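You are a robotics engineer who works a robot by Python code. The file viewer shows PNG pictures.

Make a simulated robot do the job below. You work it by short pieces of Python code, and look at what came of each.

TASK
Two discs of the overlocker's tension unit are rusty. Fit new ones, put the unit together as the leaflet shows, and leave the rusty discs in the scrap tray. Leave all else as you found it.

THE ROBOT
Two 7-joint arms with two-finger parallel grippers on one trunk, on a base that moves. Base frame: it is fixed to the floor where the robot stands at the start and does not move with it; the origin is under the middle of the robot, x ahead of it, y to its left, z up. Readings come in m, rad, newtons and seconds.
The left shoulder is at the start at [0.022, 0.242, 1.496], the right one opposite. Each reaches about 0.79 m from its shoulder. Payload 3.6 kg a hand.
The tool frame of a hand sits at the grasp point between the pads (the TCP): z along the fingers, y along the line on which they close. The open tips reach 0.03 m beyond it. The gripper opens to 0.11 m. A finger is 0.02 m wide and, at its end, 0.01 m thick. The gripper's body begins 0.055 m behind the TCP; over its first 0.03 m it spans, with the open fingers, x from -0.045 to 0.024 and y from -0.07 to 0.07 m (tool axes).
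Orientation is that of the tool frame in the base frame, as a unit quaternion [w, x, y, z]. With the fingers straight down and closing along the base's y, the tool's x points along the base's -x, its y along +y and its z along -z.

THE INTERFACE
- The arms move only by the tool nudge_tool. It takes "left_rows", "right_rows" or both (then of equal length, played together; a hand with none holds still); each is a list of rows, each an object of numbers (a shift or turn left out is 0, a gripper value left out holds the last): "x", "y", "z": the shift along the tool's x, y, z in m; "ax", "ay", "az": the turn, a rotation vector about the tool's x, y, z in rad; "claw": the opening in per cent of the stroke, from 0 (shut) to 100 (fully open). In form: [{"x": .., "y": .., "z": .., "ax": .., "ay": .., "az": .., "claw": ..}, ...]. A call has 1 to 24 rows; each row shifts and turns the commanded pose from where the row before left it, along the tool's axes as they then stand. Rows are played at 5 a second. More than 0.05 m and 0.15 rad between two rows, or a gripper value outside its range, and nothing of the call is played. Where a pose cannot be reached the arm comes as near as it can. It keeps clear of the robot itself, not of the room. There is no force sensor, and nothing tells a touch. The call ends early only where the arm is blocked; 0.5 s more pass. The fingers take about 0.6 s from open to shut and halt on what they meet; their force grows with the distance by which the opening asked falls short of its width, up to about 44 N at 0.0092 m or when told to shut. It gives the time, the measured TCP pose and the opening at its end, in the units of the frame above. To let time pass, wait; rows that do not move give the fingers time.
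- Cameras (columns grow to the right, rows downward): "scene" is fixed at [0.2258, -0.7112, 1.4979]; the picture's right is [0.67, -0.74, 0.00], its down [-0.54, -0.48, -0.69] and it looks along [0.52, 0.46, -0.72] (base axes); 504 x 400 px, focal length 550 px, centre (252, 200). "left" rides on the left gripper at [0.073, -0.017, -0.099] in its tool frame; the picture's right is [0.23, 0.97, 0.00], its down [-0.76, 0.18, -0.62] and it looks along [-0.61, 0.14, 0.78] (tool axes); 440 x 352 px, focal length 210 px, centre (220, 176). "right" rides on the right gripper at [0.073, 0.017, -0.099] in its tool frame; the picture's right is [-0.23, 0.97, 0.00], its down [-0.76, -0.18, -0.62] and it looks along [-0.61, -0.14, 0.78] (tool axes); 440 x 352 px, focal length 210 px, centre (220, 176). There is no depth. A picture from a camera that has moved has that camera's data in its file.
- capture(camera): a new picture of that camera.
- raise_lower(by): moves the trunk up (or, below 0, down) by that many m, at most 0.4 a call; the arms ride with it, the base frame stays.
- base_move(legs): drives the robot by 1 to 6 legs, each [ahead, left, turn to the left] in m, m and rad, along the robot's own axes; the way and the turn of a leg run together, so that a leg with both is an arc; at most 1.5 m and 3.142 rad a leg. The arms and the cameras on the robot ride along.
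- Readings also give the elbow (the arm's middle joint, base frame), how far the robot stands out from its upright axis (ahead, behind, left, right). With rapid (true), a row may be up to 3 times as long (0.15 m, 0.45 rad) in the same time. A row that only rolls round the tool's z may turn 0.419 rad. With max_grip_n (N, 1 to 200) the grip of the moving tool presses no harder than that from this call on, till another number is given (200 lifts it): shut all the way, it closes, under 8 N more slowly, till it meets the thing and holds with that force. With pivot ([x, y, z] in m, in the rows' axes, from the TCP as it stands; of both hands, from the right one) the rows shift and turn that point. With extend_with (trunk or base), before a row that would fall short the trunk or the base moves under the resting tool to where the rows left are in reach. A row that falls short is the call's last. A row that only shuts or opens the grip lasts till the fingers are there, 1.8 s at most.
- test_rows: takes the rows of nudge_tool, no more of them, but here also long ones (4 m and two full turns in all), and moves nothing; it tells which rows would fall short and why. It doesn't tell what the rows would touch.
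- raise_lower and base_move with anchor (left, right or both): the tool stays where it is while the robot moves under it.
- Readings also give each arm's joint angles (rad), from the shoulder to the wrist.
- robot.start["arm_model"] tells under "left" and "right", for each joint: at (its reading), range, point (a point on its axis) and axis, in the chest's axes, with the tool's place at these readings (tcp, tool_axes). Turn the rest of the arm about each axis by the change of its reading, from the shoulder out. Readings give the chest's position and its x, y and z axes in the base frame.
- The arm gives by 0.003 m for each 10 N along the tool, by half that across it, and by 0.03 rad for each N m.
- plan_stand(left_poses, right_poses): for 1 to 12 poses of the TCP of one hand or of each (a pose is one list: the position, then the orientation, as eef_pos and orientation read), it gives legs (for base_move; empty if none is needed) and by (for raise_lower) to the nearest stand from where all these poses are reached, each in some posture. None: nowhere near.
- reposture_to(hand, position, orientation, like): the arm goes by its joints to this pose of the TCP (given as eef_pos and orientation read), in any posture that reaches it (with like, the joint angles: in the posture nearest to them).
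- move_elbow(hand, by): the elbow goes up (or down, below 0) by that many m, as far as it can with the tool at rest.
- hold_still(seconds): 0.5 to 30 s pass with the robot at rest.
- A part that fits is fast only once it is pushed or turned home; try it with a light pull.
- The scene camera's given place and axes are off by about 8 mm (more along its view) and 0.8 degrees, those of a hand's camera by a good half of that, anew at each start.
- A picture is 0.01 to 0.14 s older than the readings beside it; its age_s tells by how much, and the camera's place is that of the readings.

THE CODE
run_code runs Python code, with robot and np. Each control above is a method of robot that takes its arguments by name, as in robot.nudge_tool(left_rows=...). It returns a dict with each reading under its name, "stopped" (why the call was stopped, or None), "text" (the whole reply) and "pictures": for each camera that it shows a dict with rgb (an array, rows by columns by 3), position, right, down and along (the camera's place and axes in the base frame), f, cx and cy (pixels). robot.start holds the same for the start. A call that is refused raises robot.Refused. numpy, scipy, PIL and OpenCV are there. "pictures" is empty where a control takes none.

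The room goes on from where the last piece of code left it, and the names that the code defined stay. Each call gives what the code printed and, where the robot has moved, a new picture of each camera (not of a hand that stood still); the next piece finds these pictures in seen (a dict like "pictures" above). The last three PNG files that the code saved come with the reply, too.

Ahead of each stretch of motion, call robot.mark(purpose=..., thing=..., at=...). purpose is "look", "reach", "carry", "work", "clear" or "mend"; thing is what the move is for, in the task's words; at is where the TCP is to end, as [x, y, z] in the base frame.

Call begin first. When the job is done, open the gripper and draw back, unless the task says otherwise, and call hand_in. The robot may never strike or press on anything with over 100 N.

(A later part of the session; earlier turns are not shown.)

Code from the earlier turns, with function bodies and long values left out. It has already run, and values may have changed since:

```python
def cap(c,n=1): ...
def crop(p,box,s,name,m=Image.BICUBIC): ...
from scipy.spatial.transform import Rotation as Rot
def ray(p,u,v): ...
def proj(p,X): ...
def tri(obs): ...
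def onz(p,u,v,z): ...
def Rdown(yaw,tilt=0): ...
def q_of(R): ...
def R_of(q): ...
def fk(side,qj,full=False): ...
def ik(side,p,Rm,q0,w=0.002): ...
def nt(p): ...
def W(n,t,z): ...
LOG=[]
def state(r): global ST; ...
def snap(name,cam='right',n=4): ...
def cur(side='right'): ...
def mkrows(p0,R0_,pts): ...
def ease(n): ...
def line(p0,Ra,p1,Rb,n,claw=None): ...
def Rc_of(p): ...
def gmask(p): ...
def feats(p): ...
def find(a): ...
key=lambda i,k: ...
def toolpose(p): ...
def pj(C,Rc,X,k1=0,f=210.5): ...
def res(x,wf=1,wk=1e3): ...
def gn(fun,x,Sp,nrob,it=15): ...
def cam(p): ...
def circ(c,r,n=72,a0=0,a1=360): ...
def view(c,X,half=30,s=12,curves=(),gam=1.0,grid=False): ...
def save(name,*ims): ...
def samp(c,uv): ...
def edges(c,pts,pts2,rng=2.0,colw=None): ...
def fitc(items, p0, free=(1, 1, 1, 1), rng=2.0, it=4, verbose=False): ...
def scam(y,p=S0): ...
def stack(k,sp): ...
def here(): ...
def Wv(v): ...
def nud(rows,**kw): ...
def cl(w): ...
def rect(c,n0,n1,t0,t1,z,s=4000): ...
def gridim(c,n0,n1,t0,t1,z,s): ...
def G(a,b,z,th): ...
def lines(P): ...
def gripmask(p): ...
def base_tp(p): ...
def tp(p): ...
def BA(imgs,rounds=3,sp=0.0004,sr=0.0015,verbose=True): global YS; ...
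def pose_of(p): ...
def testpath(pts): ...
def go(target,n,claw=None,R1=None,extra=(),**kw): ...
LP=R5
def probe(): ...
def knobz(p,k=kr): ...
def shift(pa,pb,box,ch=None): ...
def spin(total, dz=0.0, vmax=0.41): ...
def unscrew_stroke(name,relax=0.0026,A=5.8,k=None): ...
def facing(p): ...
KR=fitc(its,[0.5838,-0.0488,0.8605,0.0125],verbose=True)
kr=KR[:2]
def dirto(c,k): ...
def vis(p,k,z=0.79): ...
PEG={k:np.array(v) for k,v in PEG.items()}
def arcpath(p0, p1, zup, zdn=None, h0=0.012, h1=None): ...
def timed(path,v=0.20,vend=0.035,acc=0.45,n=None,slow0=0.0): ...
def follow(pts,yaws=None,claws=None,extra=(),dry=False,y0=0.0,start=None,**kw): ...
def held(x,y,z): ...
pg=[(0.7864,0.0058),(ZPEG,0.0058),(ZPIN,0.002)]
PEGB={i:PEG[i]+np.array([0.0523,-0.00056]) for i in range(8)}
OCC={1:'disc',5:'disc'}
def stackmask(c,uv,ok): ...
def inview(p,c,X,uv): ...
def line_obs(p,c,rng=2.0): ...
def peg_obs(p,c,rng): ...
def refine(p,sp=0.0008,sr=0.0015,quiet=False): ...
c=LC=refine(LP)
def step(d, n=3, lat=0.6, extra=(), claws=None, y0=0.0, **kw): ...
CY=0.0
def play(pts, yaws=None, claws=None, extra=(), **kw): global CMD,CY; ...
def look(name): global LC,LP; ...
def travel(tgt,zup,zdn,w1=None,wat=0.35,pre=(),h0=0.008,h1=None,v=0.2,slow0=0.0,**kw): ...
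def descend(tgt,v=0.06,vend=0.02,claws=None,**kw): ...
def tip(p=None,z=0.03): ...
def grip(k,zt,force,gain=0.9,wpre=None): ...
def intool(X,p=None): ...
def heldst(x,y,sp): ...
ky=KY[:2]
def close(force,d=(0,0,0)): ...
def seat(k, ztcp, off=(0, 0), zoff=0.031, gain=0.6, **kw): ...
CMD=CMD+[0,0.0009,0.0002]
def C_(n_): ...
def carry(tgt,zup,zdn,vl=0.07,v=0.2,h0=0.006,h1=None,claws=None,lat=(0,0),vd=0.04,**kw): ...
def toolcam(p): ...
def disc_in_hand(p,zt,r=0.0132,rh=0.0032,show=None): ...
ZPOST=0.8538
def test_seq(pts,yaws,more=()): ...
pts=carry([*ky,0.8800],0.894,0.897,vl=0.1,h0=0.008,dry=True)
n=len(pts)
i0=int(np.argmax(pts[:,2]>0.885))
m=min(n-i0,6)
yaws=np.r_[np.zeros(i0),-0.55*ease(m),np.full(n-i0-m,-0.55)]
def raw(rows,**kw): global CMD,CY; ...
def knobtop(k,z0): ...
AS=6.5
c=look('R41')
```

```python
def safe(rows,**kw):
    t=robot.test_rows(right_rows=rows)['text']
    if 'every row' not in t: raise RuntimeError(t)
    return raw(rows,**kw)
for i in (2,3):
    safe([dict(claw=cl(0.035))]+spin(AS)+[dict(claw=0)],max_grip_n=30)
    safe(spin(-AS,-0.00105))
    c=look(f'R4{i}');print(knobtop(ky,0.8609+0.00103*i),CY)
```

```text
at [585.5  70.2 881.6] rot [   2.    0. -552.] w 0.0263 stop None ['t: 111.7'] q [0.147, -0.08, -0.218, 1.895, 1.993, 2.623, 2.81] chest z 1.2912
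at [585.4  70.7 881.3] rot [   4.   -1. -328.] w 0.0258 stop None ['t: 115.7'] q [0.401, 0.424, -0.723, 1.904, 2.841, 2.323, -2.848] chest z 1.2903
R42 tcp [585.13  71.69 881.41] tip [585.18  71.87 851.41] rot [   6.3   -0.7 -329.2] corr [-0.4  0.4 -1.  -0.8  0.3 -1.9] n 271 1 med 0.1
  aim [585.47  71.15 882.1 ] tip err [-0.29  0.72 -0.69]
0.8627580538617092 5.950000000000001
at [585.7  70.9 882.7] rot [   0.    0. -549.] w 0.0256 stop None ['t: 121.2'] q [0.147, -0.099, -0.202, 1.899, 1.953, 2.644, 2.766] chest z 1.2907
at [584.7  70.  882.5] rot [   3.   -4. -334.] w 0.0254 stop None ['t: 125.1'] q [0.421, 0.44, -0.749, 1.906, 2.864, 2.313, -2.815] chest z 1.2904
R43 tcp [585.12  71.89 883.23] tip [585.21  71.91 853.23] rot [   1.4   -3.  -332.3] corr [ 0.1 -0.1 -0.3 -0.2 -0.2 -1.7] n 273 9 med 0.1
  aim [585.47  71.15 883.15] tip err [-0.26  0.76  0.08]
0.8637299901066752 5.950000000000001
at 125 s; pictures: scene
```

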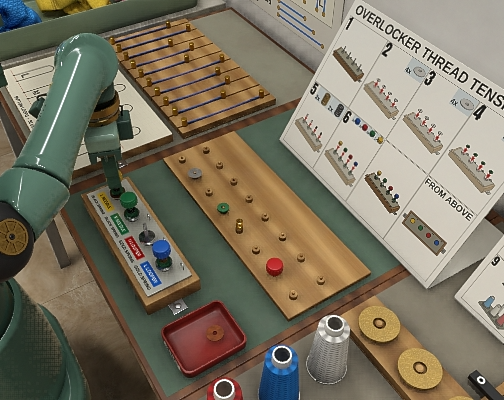

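```python
safe([dict(claw=cl(0.035))]+spin(AS)+[dict(claw=0)],max_grip_n=30)
rows=spin(-6.45,-0.00105)
for i in range(8,14): rows[i]['z']-=0.0005
safe(rows)
c=look('R44');print(knobtop(ky,tp(LP)[0][2]-0.0195),CY)
```

```text
at [583.8  71.7 884.4] rot [   0.    0. -549.] w 0.0253 stop None ['t: 131.4'] q [0.15, -0.091, -0.213, 1.904, 1.943, 2.665, 2.759] chest z 1.2904
at [584.5  70.4 890. ] rot [   0.   -2. -380.] w 0.0256 stop None ['t: 135.4'] q [0.428, 0.442, -0.742, 1.92, 2.85, 2.349, -2.789] chest z 1.29
R44 tcp [585.07  71.18 889.45] tip [585.12  71.21 859.45] rot [   1.3   -1.7 -379.1] corr [ 0.1 -0.1 -0.4  1.6 -0.3 -0.7] n 284 30 med 0.1
  aim [585.47  71.15 887.2 ] tip err [-0.35  0.06  2.25]
0.8691661752355987 5.9
at 135 s; pictures: scene, right
```

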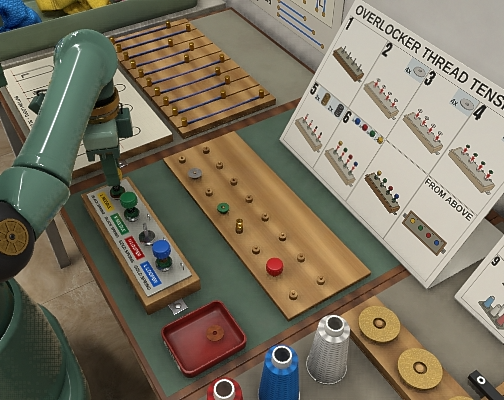

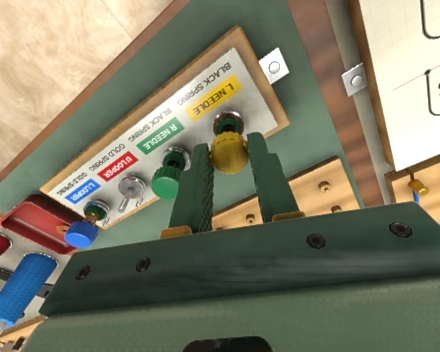

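```python
ZK=tp(LP)[0][2]-0.86917;print(ZK)
robot.mark(purpose='carry',thing='yellow knob to a peg',at=W(*PEG[0],0.832).tolist())
a=np.array([r_['az'] for r_ in spin(CY)]);n=len(a)
lift=np.array([CMD+[0,0,d] for d in(0.005,0.012)])
mid=timed(arcpath(lift[-1],[*PEG[0],0.849],0.902,0.852,h0=0.006),n=n,vend=0.06)
pts=np.vstack([lift,mid,[*PEG[0],0.8435],[*PEG[0],0.841]]);yaws=np.r_[CY,CY,CY-np.cumsum(a),0,0];yaws[-3]=0
print(test_seq(pts,yaws))
play(pts,yaws,rapid=True)
c=look('R45');kk=held(0,0,ZK);f=fitc([(c,-50,50)],[*kk,KR[3]],(1,1,0,0));print('knob',f*1000,intool(f[:3])*1000)
save('a.png',view(c,(228,145),(50,40),8,stack(PEG[0],pg)+[circ(f[:3],KR[3])],gam=.7))
```

```text
0.020278535292960642
every row is in reach
at [733.1 118.5 844.2] rot [-1. -6. -4.] w 0.0256 stop None ['t: 139.9'] q [0.627, -0.257, -0.045, 1.044, 2.299, 1.974, 2.663] chest z 1.2907
R45 tcp [733.31 118.45 842.53] tip [733.54 118.4  812.53] rot [-1.7 -7.6 -1. ] corr [ 0.8  1.  -1.7 -0.5  0.1  1.1] n 44 114 med 0.1
  aim [731.6 117.4 841. ] tip err [1.94 1.   1.53]
knob [733.6978 118.4517 822.2549  12.3355] [-0.2306  0.039  20.2802]
at 140 s; pictures: scene, right, a.png
```

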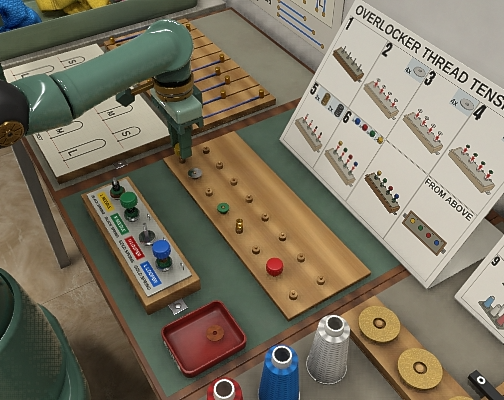

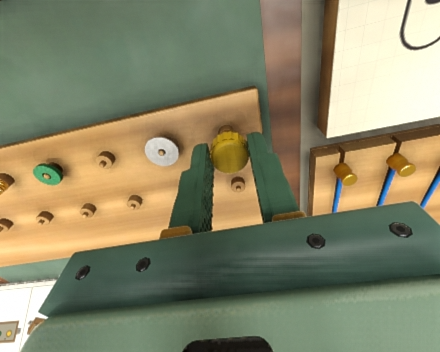

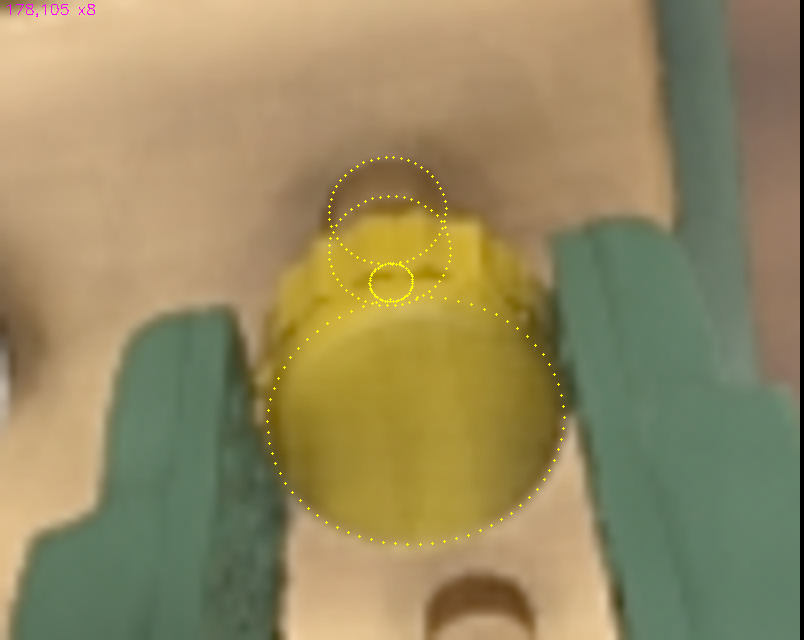

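```python
seat(PEG[0],0.8313,(-0.0002,0),0.037,gain=0.4)
c=look('R46');kk=held(0,0,ZK);f=fitc([(c,-50,50)],[*kk,KR[3]],(1,1,0,0));print('knob',f*1000,intool(f[:3])*1000)
```

```text
miss [-2.19 -0.98]
at [731.2 117.9 833.5] rot [-2. -2. -2.] w 0.0256 stop None ['t: 140.6'] q [0.625, -0.262, -0.03, 1.012, 2.309, 1.927, 2.681] chest z 1.2907
R46 tcp [731.81 118.43 832.7 ] tip [731.93 118.38 802.71] rot [-1.6 -4.  -0.7] corr [ 1.2  1.3 -1.5 -0.  -0.2  0.5] n 41 104 med 0.09
  aim [730.72 117.01 831.3 ] tip err [1.21 1.38 1.41]
knob [732.1872 118.3857 812.4266  12.3355] [-0.2952 -0.0141 20.2797]
at 141 s; pictures: scene, right
```

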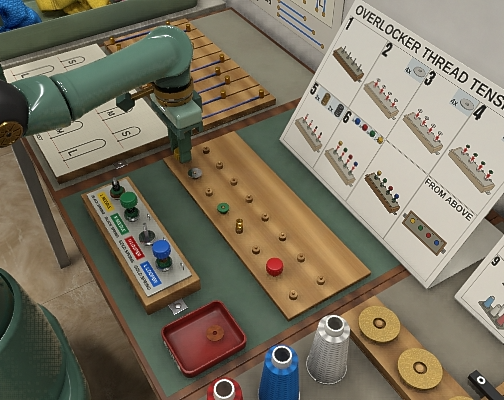

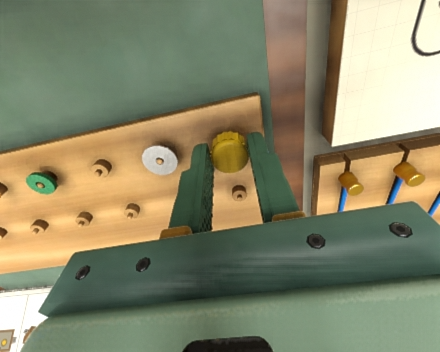

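```python
robot.mark(purpose='clear',thing='yellow knob on its peg',at=W(*PEG[0],0.85).tolist())
play([CMD+[0,0,0.0]],claws=[cl(0.035)]);OCC[0]='knob'
robot.mark(purpose='reach',thing='black spring on the yellow post',at=W(*ky,0.861).tolist())
carry([ky[0]+0.0003,ky[1]-0.0003,0.861],0.848,0.89,vl=0.1,h0=0.015,h1=0.912,claws=(0.2,0.024))
c=look('R47')
save('a.png',view(c,[*ky,0.835],(45,36),12,stack(ky,[(0.8538,0.0022),(0.8435,0.006),(0.827,0.006)]),gam=.6))
```

```text
at [731.8 117.7 834.1] rot [-1. -4. -2.] w 0.0343 stop None ['t: 141.2'] q [0.627, -0.262, -0.028, 1.007, 2.309, 1.923, 2.683] chest z 1.2907
12 rows
at [586.5  68.8 865.7] rot [ 2. -2. -4.] w 0.0236 stop None ['t: 144.1'] q [0.143, -0.044, -0.241, 1.854, 2.129, 2.505, 2.389] chest z 1.2905
R47 tcp [586.33  70.92 864.5 ] tip [586.34  71.02 834.5 ] rot [ 3.3 -0.3 -0.5] corr [ 0.1  0.3 -0.9  1.1  1.1  0.1] n 242 20 med 0.1
  aim [585.67  71.26 861.  ] tip err [ 0.67 -0.24  3.5 ]
at 144 s; pictures: scene, right, a.png
```

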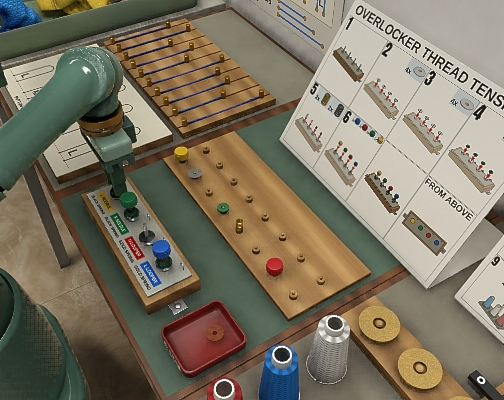

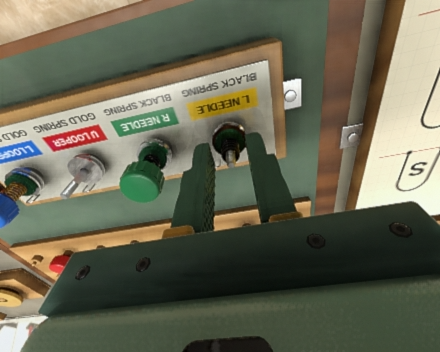

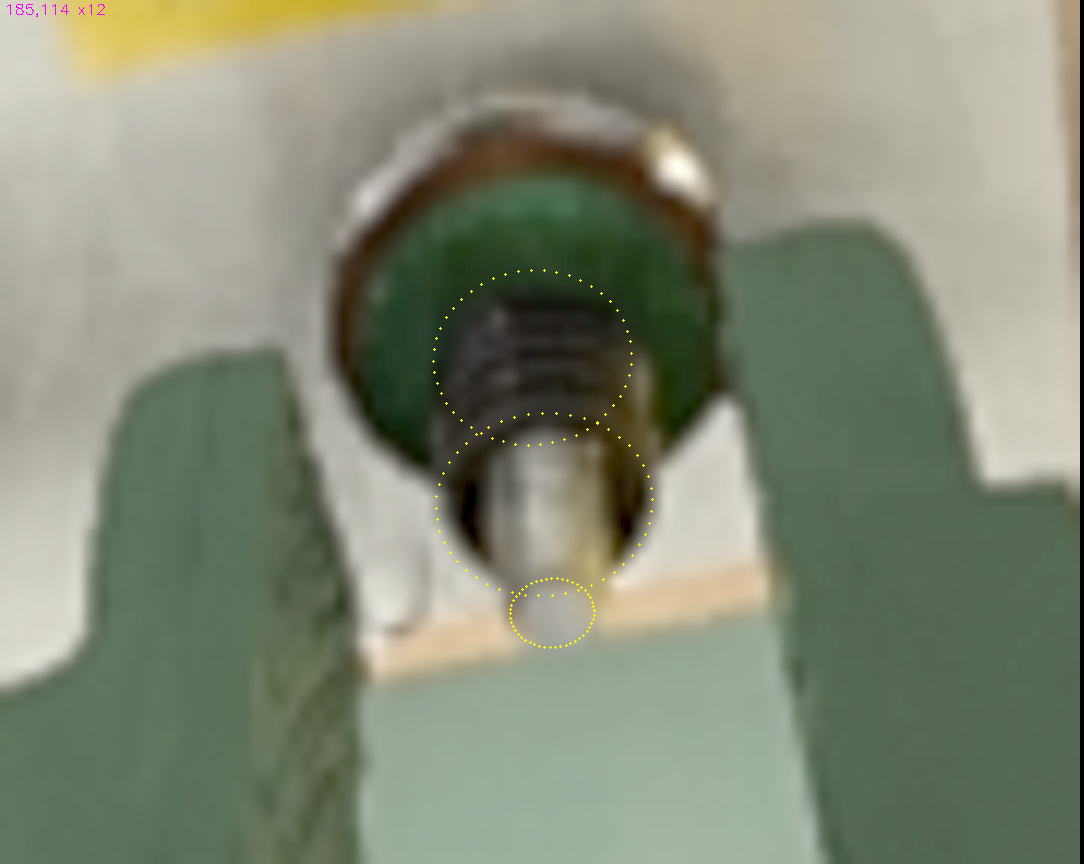

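```python
CMD=CMD+[0.0005,-0.0002,0.003]
tgt=np.array([ky[0]+0.0002,ky[1]-0.0001,0.8612])
play([CMD+(tgt-CMD)*0.6,tgt,tgt],claws=[cl(0.018),0,0],max_grip_n=10)
c=look('R48');print(intool([*ky,0.827])*1000)
save('a.png',view(c,[*ky,0.835],(45,36),12,stack(ky,[(0.8538,0.0022),(0.8435,0.006),(0.827,0.006)]),gam=.6))
```

```text
at [586.1  70.4 862. ] rot [ 4.  1. -4.] w 0.0129 stop None ['t: 145.2'] q [0.136, -0.054, -0.234, 1.847, 2.133, 2.484, 2.396] chest z 1.2905
R48 tcp [585.53  71.49 861.13] tip [585.52  71.58 831.13] rot [ 3.1  0.1 -1. ] corr [ 0.   1.1  0.6 -0.4  0.2  2.6] n 244 20 med 0.1
  aim [585.57  71.46 861.2 ] tip err [-0.05  0.12 -0.07]
[ 0.1517 -0.0295 34.1266]
at 145 s; pictures: scene, right, a.png
```

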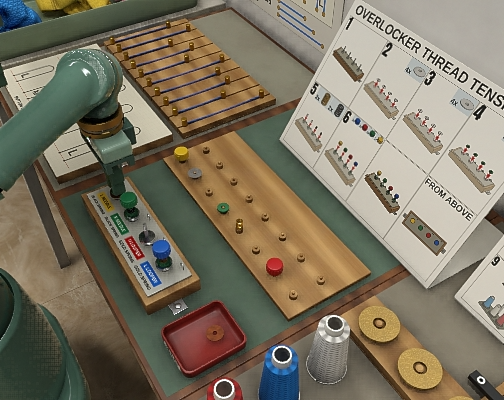

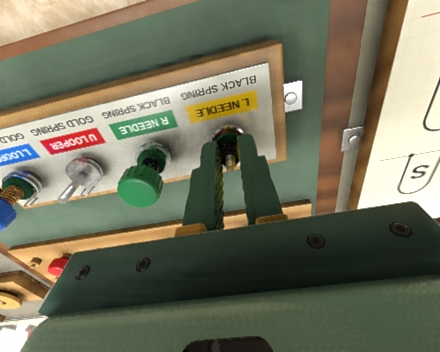

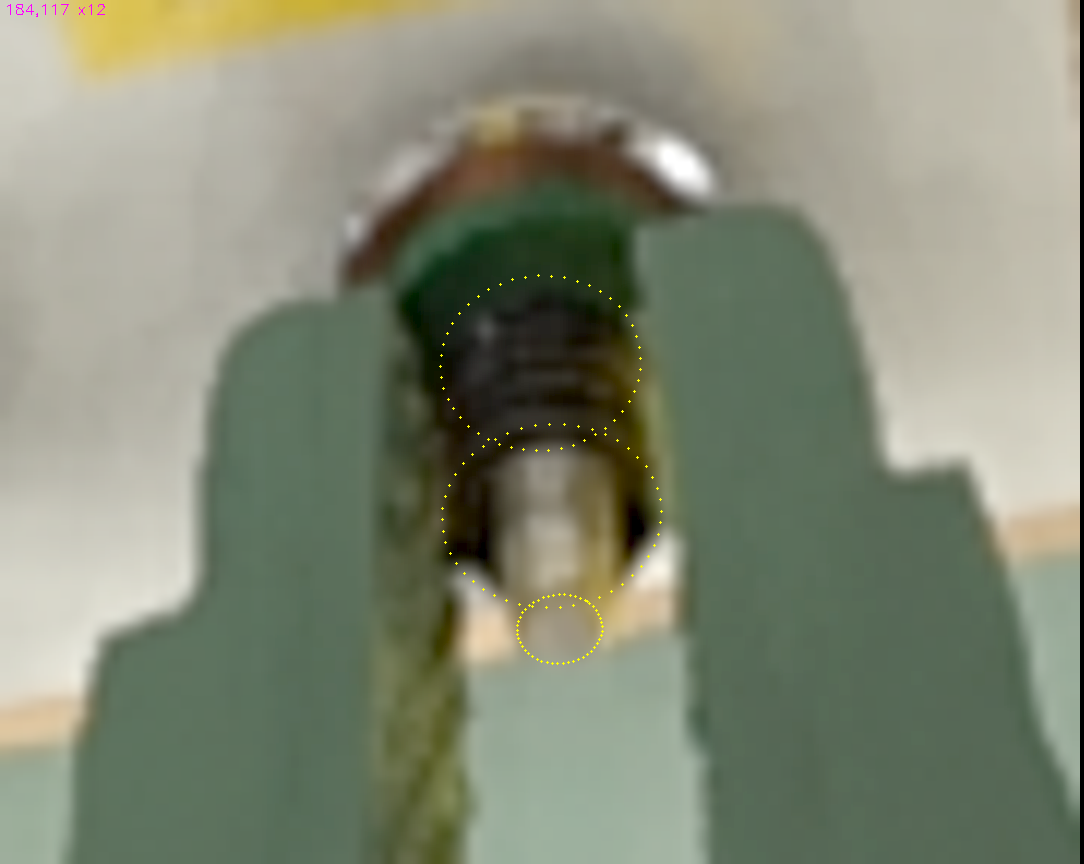

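```python
robot.mark(purpose='carry',thing='black spring to a peg',at=W(*PEG[2],0.829).tolist())
carry([PEG[2][0]-0.0003,PEG[2][1]-0.0003,0.840],0.895,0.850,vl=0.06)
c=look('R49')
hs=[(0.0341,0.006),(0.0176,0.006)]
save('a.png',view(c,(228,140),(36,40),9,gam=.6),view(c,(228,140),(36,40),9,stack(PEG[2],pg)+heldst(0.0,0,hs),gam=.6))
```

```text
11 rows
at [729.1  11.3 838.8] rot [ 4.  1. -4.] w 0.0129 stop None ['t: 147.8'] q [0.578, -0.112, 0.08, 1.164, 2.321, 2.046, 2.428] chest z 1.2899
R49 tcp [729.91  12.94 837.86] tip [729.91  13.05 807.86] rot [ 3.4 -0.1 -1.9] corr [ 0.5  0.5 -1.2  0.8  0.8 -0.5] n 54 127 med 0.1
  aim [730.2  12.7 840. ] tip err [-0.29  0.35 -2.14]
at 148 s; pictures: scene, right, a.png
```

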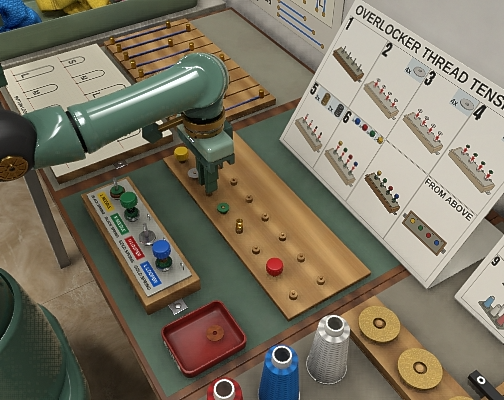

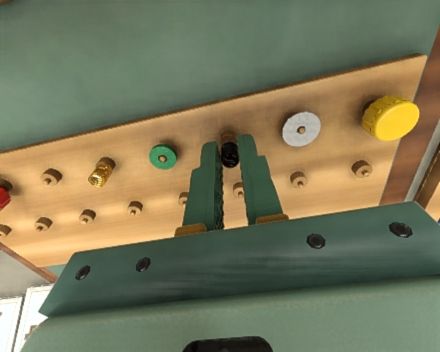

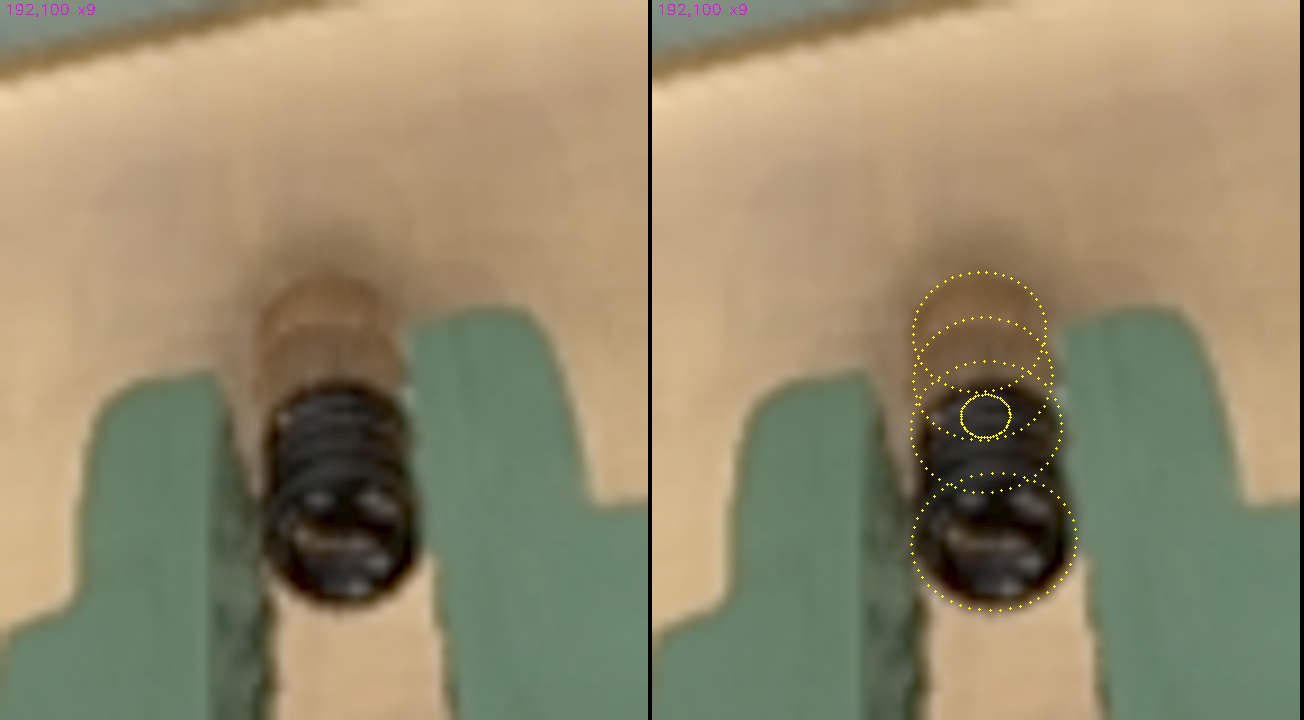

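```python
CMD=CMD+[0,0,-0.0013]
seat(PEG[2],0.8281,(0.0001,0),0.034,gain=0.5)
c=look('R50')
save('a.png',view(c,(228,140),(36,40),9,gam=.6),view(c,(228,140),(36,40),9,stack(PEG[2],pg)+heldst(0.0,0,hs),gam=.6))
```

```text
miss [ 0.69 -0.06]
at [730.9  12.  829.2] rot [ 2. -2. -4.] w 0.0129 stop None ['t: 149.2'] q [0.586, -0.12, 0.101, 1.121, 2.334, 1.988, 2.45] chest z 1.29
R50 tcp [731.87  13.19 828.7 ] tip [731.93  13.27 798.7 ] rot [ 2.9 -2.1 -1.4] corr [ 0.7 -0.2 -0.3 -0.1  0.5 -0.6] n 50 117 med 0.1
  aim [730.54  12.67 828.1 ] tip err [1.39 0.6  0.6 ]
at 149 s; pictures: scene, right, a.png
```

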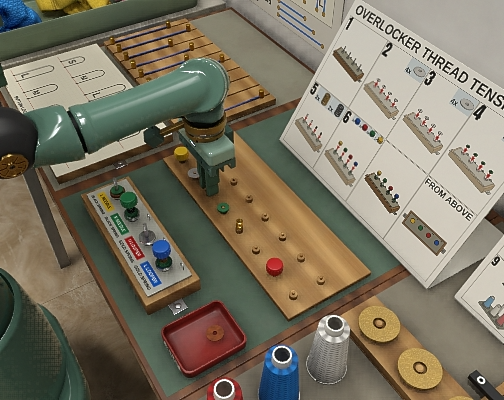

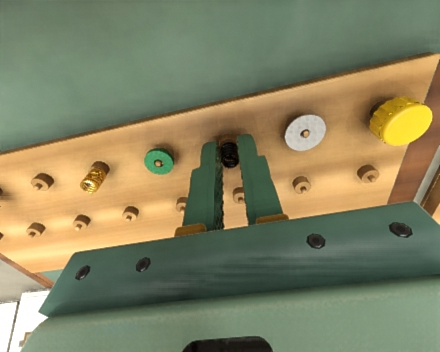

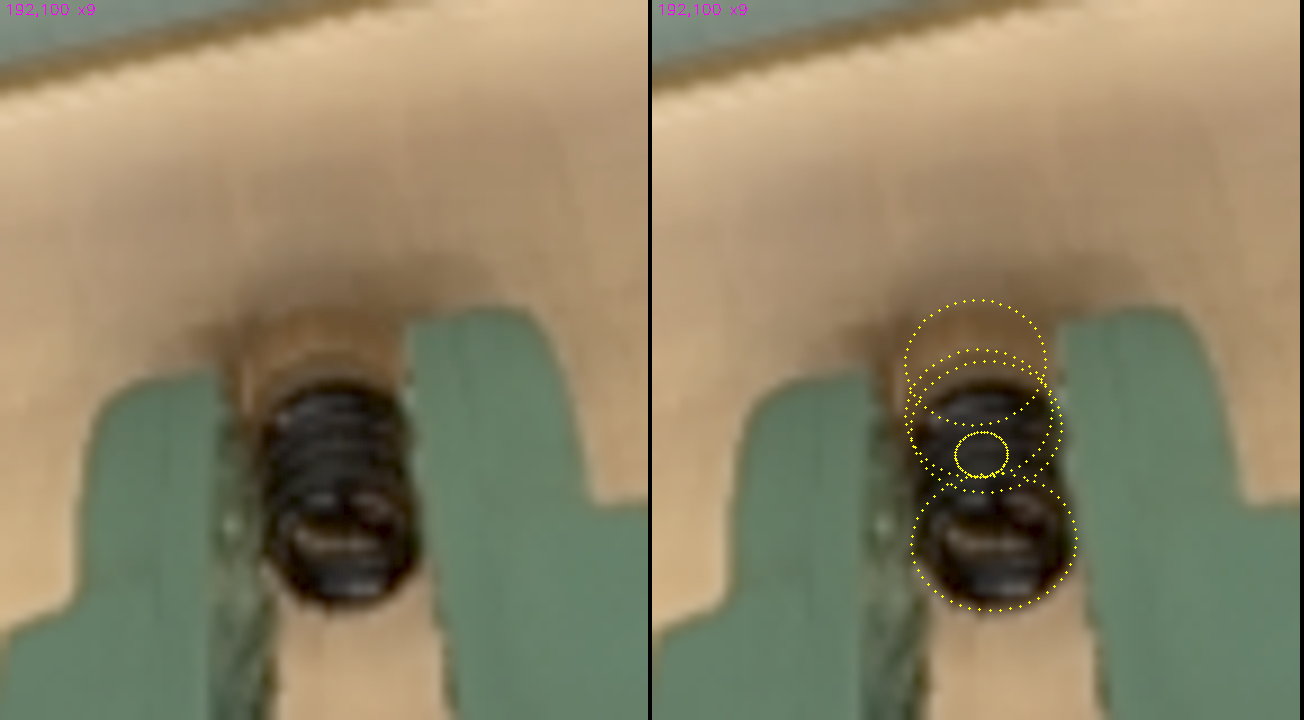

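```python
robot.mark(purpose='clear',thing='black spring on its peg',at=W(*PEG[2],0.85).tolist())
play([CMD+[0,0,0.0]],claws=[cl(0.024)]);OCC[2]='spring'
CMD=CMD+[0.0003,0.0003,0.0006]
robot.mark(purpose='reach',thing='green washer on the yellow post',at=W(*ky,0.8547).tolist())
carry([*ky,0.857],0.85,0.888,vl=0.1,h0=0.018,h1=0.915,claws=(0.15,0.031))
c=look('R51')
print('washer',fitc([(c,110,250)],[*ky,0.8235,0.010],(1,1,0,1),rng=1.5)*1000,'rusty',fitc([(c,60,100),(c,-100,-60),(c,130,230)],[*ky,0.8235,0.0132],(1,1,0,1),rng=1.5)*1000)
for i in (0,1,2):
    cams=[C_(n_) for n_ in('R45','R46','R49','R50','R29','R30') if vis([q_ for q_ in LOG if q_['name']==n_][0],PEGB[i])]
    print(i,len(cams),(fitc([(c_,dirto(c_,PEGB[i])-60,dirto(c_,PEGB[i])+60,(1,1,1)) for c_ in cams],[*PEGB[i],0.7948,0.006],(1,1,0,0),rng=1.5)[:2]-PEGB[i])*1000)
print(test_seq([[*ky,0.89],[*PEGB[1],0.85],[*PEGB[1],0.824]],[0,0,0]))
save('a.png',view(c,[*ky,0.825],(45,30),12,gam=.7))
```

```text
at [729.4  10.8 828.1] rot [ 2. -2. -4.] w 0.0238 stop None ['t: 149.8'] q [0.583, -0.12, 0.103, 1.121, 2.335, 1.983, 2.452] chest z 1.2899
12 rows
at [584.9  71.  855.5] rot [ 2. -2. -4.] w 0.0308 stop None ['t: 152.7'] q [0.12, -0.089, -0.202, 1.833, 2.126, 2.435, 2.391] chest z 1.2905
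R51 tcp [584.49  71.9  854.73] tip [584.48  71.99 824.73] rot [ 3.   0.3 -1.2] corr [-0.2  0.9 -0.2  1.8 -0.  -0.6] n 229 20 med 0.1
  aim [585.37  71.56 857.  ] tip err [-0.89  0.42 -2.27]
washer [585.8039  72.0189 823.5     10.6053] rusty [585.4189  71.9494 823.5     12.9807]
0 4 [ 0.1815 -0.0086]
1 2 [0.0736 0.0766]
2 2 [-0.0407 -0.1046]
every row is in reach
at 153 s; pictures: scene, right, a.png
```

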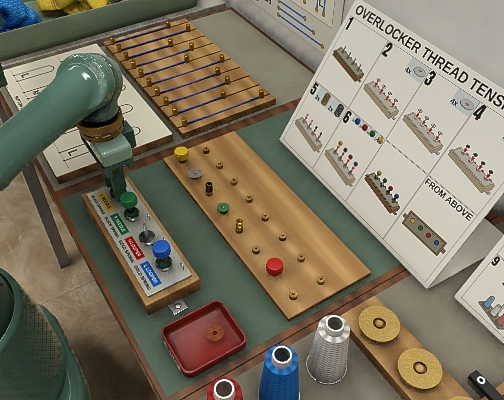

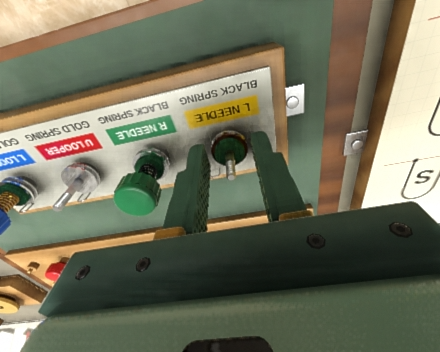

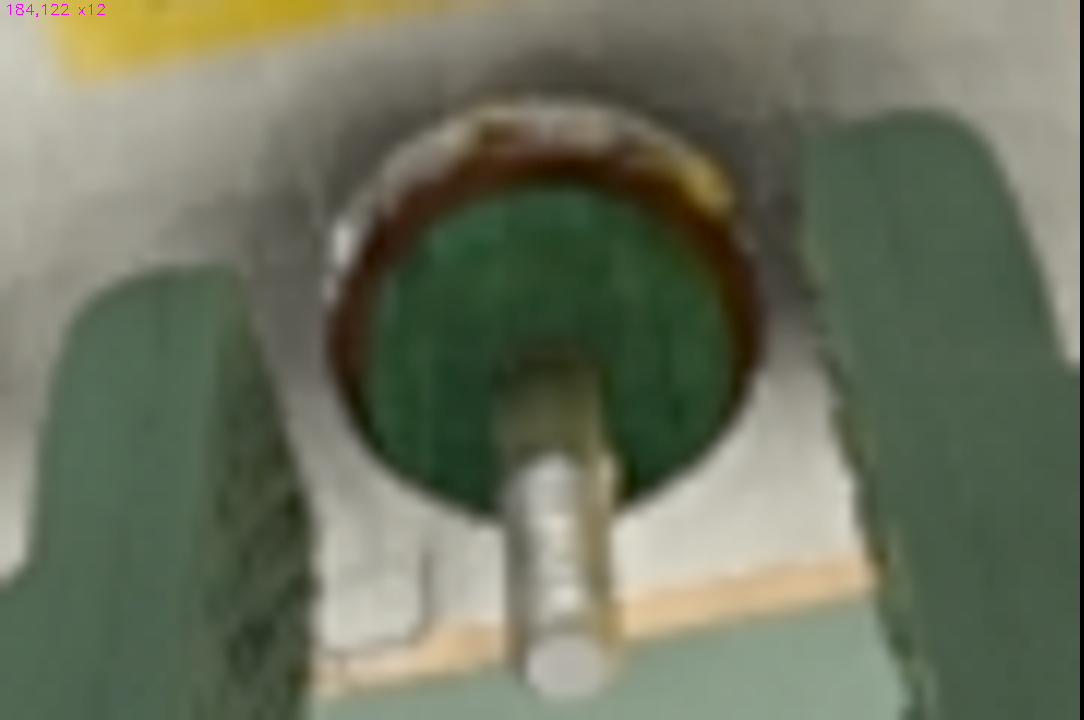

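```python
CMD=CMD+[-0.0003,0.0003,-0.002]
close(15,(0.45,-0.1,0))
c=look('R52');print(intool([*ky,0.8237])*1000)
save('a.png',view(c,[*ky,0.825],(45,30),12,gam=.7))
```

```text
at [585.1  70.5 855.9] rot [ 2.  0. -4.] w 0.0253 stop None ['t: 153.6'] q [0.124, -0.091, -0.202, 1.829, 2.126, 2.435, 2.391] chest z 1.2905
R52 tcp [585.26  72.22 854.61] tip [585.25  72.29 824.61] rot [ 2.6  0.3 -1.1] corr [ 1.5  0.  -1.2  1.   2.2  1. ] n 232 20 med 0.12
  aim [585.52  71.76 855.  ] tip err [-0.27  0.53 -0.39]
[-0.1214 -0.7329 30.9119]
at 154 s; pictures: scene, right, a.png
```

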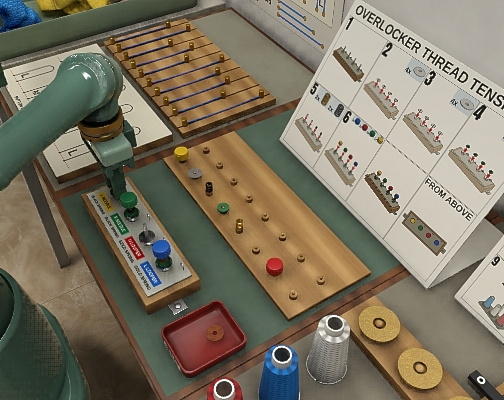

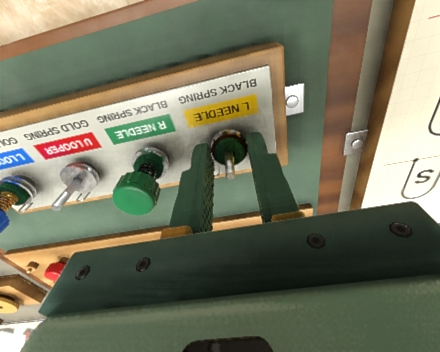

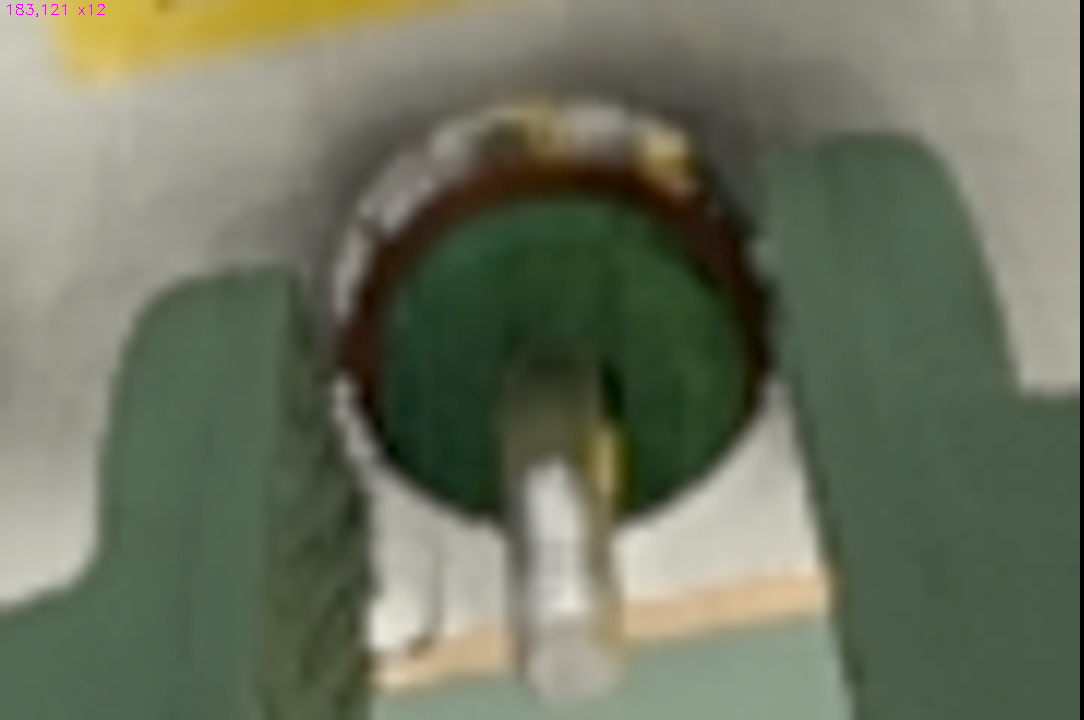

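```python
robot.mark(purpose='mend',thing='green washer: grip it above the rusty disc',at=W(*ky,0.8555).tolist())
play([CMD,CMD+[0,-0.0003,0.0007]],claws=[cl(0.030),None])
c=look('R53')
```

```text
at [583.9  70.4 855.5] rot [ 2.  0. -4.] w 0.0299 stop None ['t: 154.7'] q [0.12, -0.091, -0.202, 1.833, 2.124, 2.438, 2.389] chest z 1.2905
R53 tcp [584.44  72.11 854.89] tip [584.41  72.17 824.89] rot [ 2.2  0.9 -1.5] corr [ 0.1 -0.8 -1.4  1.3  0.9  0.3] n 228 20 med 0.11
  aim [585.52  71.46 855.7 ] tip err [-1.11  0.71 -0.81]
at 155 s; pictures: scene, right
```

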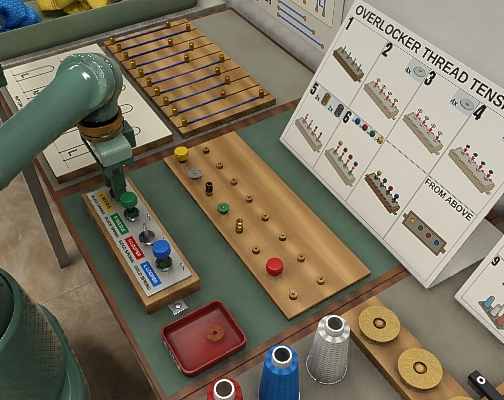

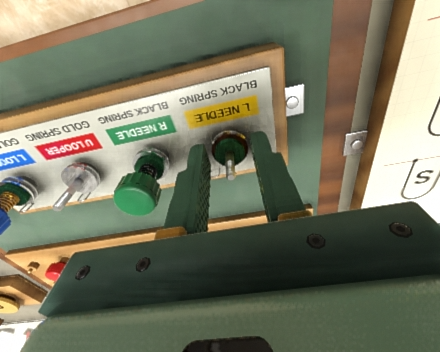

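```python
close(15,(0.4,-0.2,0.6))
c=look('R54');print(intool([*ky,0.8237])*1000)
save('a.png',view(c,[*ky,0.825],(45,30),12,gam=.7))
```

```text
at [584.8  71.1 856. ] rot [ 2.  0. -4.] w 0.0201 stop None ['t: 156.1'] q [0.126, -0.089, -0.204, 1.831, 2.121, 2.443, 2.384] chest z 1.2905
R54 tcp [585.33  71.96 855.85] tip [585.29  72.04 825.85] rot [ 2.6  1.3 -0.7] corr [-0.3  0.9 -0.3  1.8  1.8  0.2] n 234 20 med 0.11
  aim [585.92  71.26 856.3 ] tip err [-0.63  0.77 -0.45]
[-0.0857 -0.4778 32.1469]
at 156 s; pictures: scene, right, a.png
```

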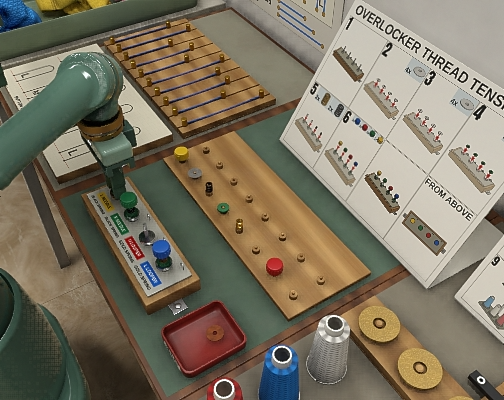

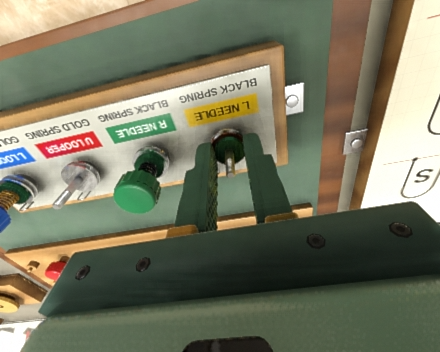

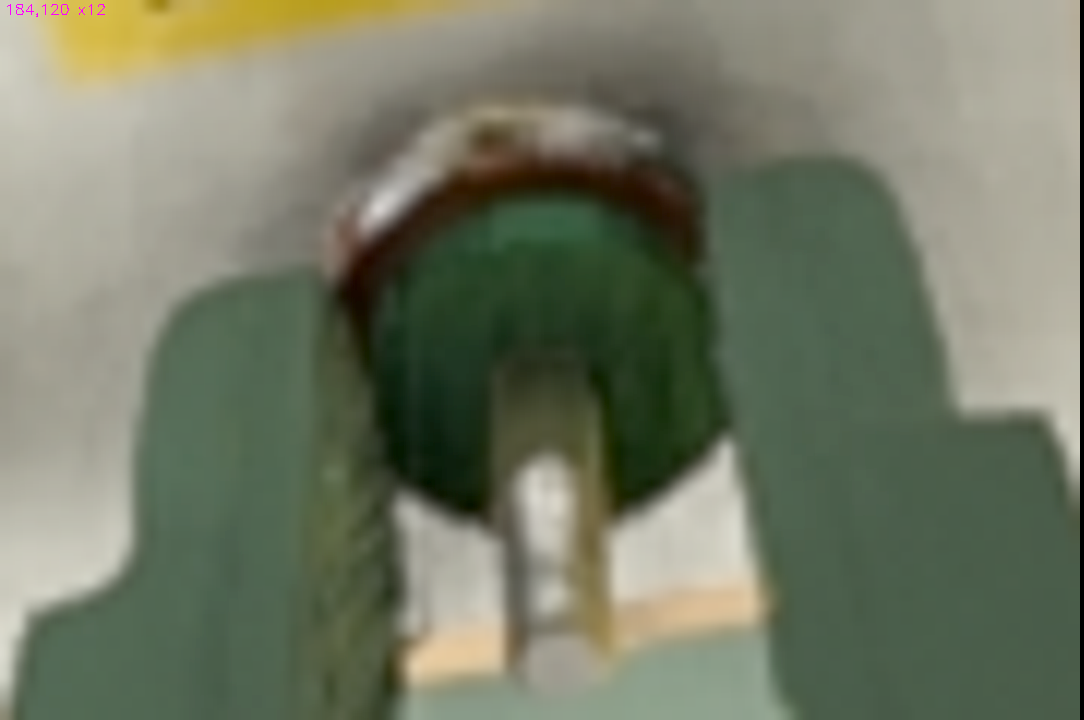

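```python
CMD=CMD+[-0.0003,0.0005,-0.0003]
robot.mark(purpose='carry',thing='green washer to a peg',at=W(*PEGB[1],0.827).tolist())
carry([PEGB[1][0]-0.0005,PEGB[1][1],0.838],0.892,0.850,vl=0.045,lat=(0,-0.1))
c=look('R55')
hw=[(0.032,0.0102),(0.0288,0.0102),(0.0288,0.0035)]
save('a.png',view(c,(228,140),(36,36),9,gam=.7),view(c,(228,140),(36,36),9,stack(PEGB[1],pg)+heldst(0,0,hw),gam=.7))
```

```text
13 rows
at [782.4  63.6 840.2] rot [ 2.  0. -4.] w 0.0201 stop None ['t: 159.0'] q [0.853, -0.195, 0.152, 0.677, 2.358, 1.747, 2.663] chest z 1.2902
R55 tcp [783.56  64.8  838.44] tip [783.62  64.86 808.44] rot [ 2.  -1.7 -0.1] corr [ 0.9 -0.1 -0.4  1.3 -1.2  1.1] n 59 90 med 0.12
  aim [782.9   64.54 838.  ] tip err [0.72 0.32 0.44]
at 159 s; pictures: scene, right, a.png
```

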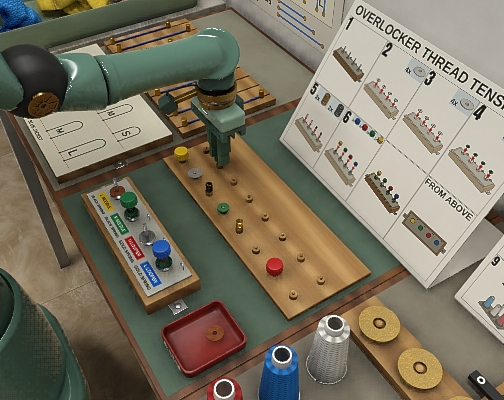

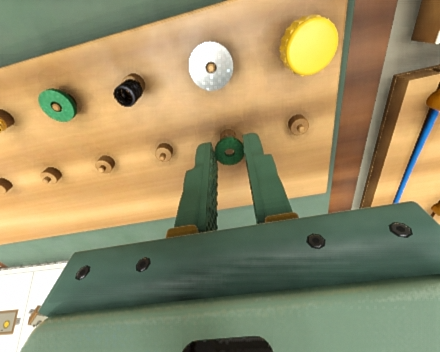

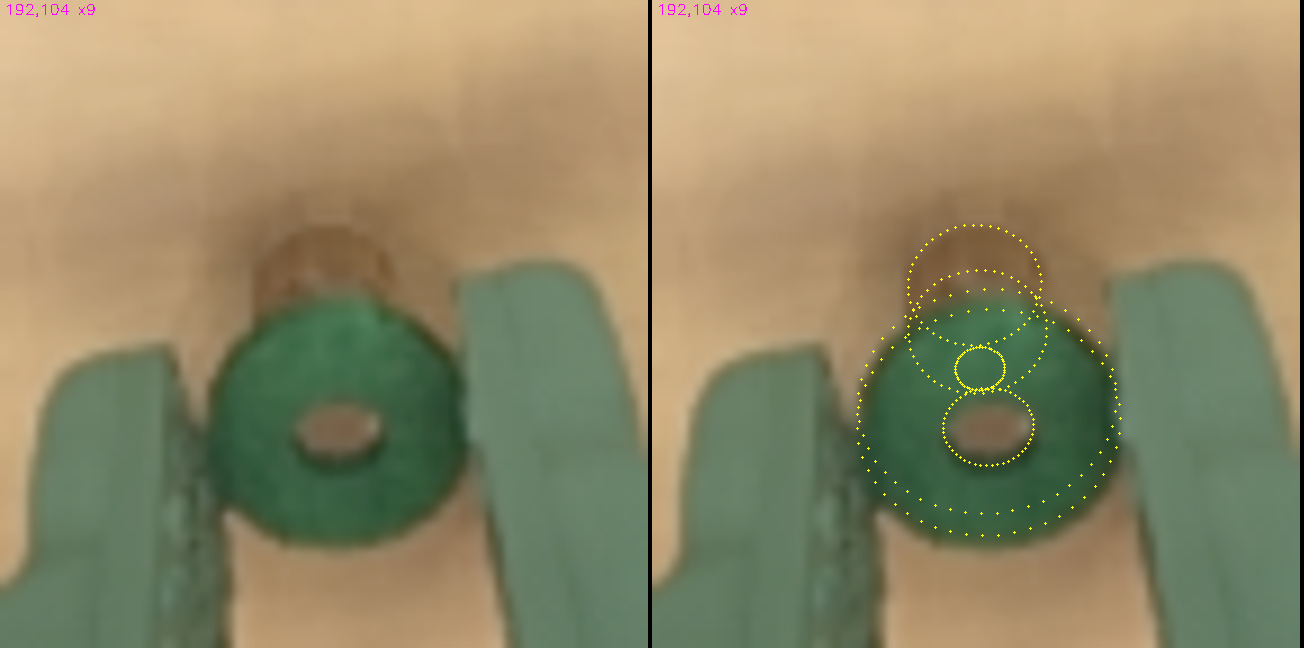

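```python
seat(PEGB[1],0.8255,(-0.0004,0),0.0315,gain=0.6)
c=look('R56')
save('a.png',view(c,(228,145),(36,30),10,gam=.7))
```

```text
miss [-0.62 -0.32]
at [780.   62.8 829. ] rot [ 0. -2. -2.] w 0.0201 stop None ['t: 159.9'] q [0.866, -0.194, 0.171, 0.62, 2.37, 1.682, 2.693] chest z 1.2903
R56 tcp [782.54  64.88 827.77] tip [782.61  64.94 797.77] rot [ 1.9 -2.4  1.2] corr [ 0.7  0.2 -1.2  1.5 -1.2  0.5] n 55 80 med 0.12
  aim [782.53  64.35 825.5 ] tip err [0.08 0.59 2.27]
at 160 s; pictures: scene, right, a.png
```

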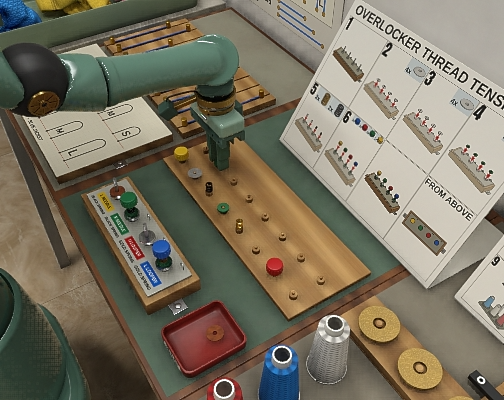

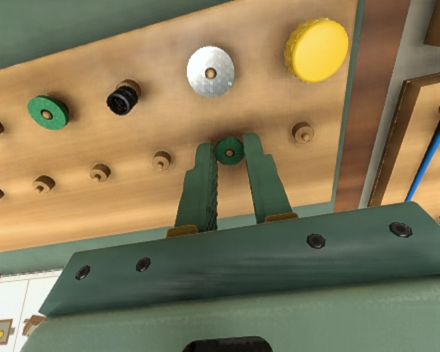

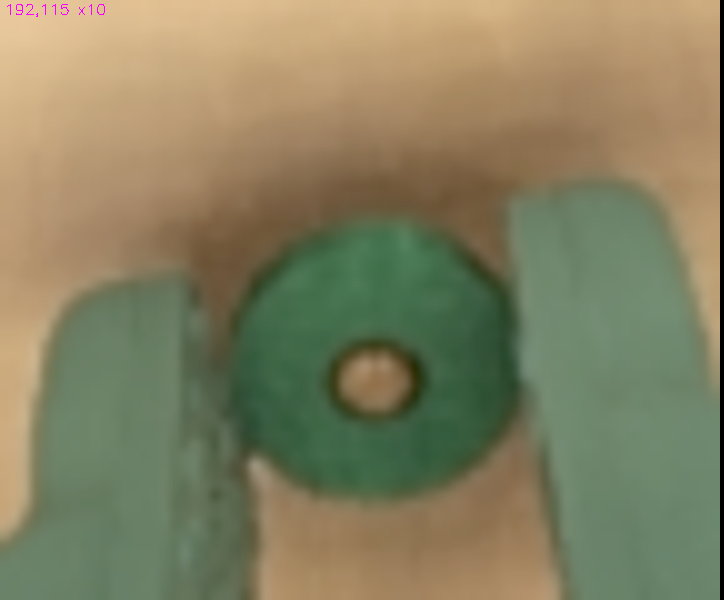

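```python
robot.mark(purpose='clear',thing='green washer on its peg',at=W(*PEGB[1],0.85).tolist())
play([CMD+[0,0,0.0]],claws=[cl(0.034)])
PEG[11]=PEGB.pop(1);OCC[11]='washer'
ky=np.array([0.5854,0.0718])
robot.mark(purpose='reach',thing='rusty disc on the yellow post',at=W(*ky,0.8517).tolist())
carry([ky[0]+0.0004,ky[1]-0.0003,0.8522],0.85,0.886,vl=0.1,h0=0.018,h1=0.915)
c=look('R57')
print('disc',fitc([(c,110,250),(c,20,60),(c,-60,-20)],[*ky,0.8237,0.013],(1,1,0,1),rng=1.5)*1000)
save('a.png',view(c,[*ky,0.825],(45,32),12,stack(ky,[(ZPOST,0.0022)]),gam=.7))
```

```text
at [781.5  63.4 827.8] rot [ 0. -2. -4.] w 0.0343 stop None ['t: 160.5'] q [0.869, -0.194, 0.175, 0.609, 2.374, 1.672, 2.7] chest z 1.2902
14 rows
at [585.5  70.6 851.8] rot [ 0. -2. -2.] w 0.0343 stop None ['t: 163.6'] q [0.124, -0.086, -0.204, 1.82, 2.143, 2.416, 2.405] chest z 1.2901
R57 tcp [586.15  71.15 851.58] tip [586.16  71.18 821.58] rot [ 1.1 -0.5  0.6] corr [ 0.8 -0.1 -1.6  0.7  1.8 -0. ] n 210 20 med 0.11
  aim [585.8  71.5 852.2] tip err [ 0.36 -0.32 -0.62]
disc [585.2666  72.4131 823.7     13.0669]
at 164 s; pictures: scene, right, a.png
```

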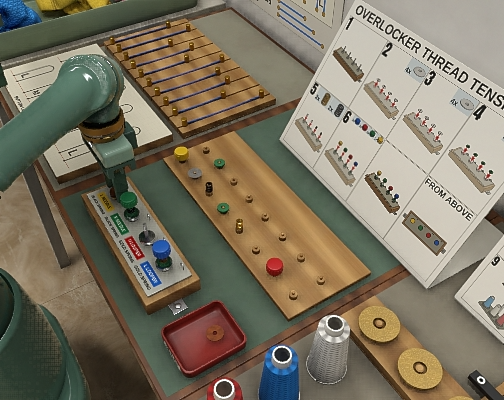

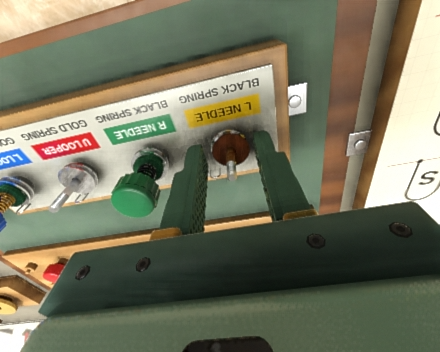

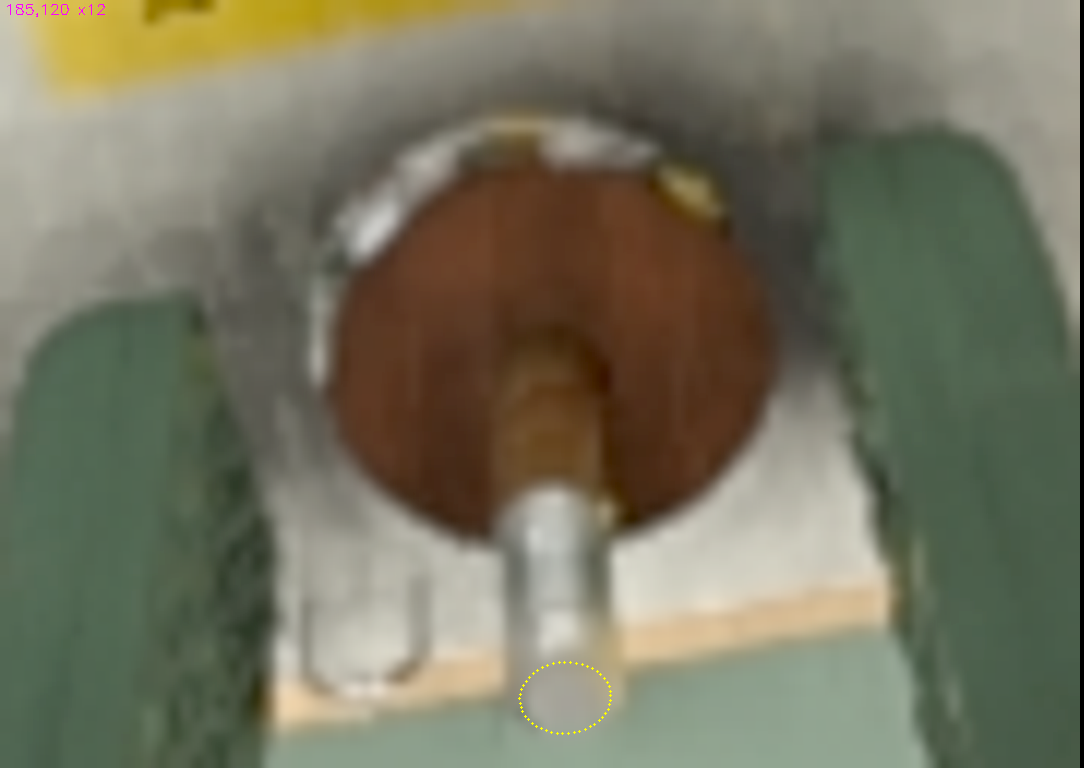

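```python
close(15,(-0.35,0.35,0.1))
c=look('R58')
save('a.png',view(c,[*ky,0.825],(45,32),12,gam=.7))
```

```text
at [584.8  71.3 853. ] rot [ 0. -2. -2.] w 0.0255 stop None ['t: 164.8'] q [0.124, -0.086, -0.208, 1.822, 2.138, 2.423, 2.403] chest z 1.2901
R58 tcp [585.93  72.19 852.32] tip [585.92  72.2  822.32] rot [0.2 0.4 0.2] corr [-0.   0.7 -0.7  1.7  0.8 -0. ] n 221 20 med 0.1
  aim [585.45  71.85 852.3 ] tip err [0.47 0.35 0.02]
at 165 s; pictures: scene, right, a.png
```

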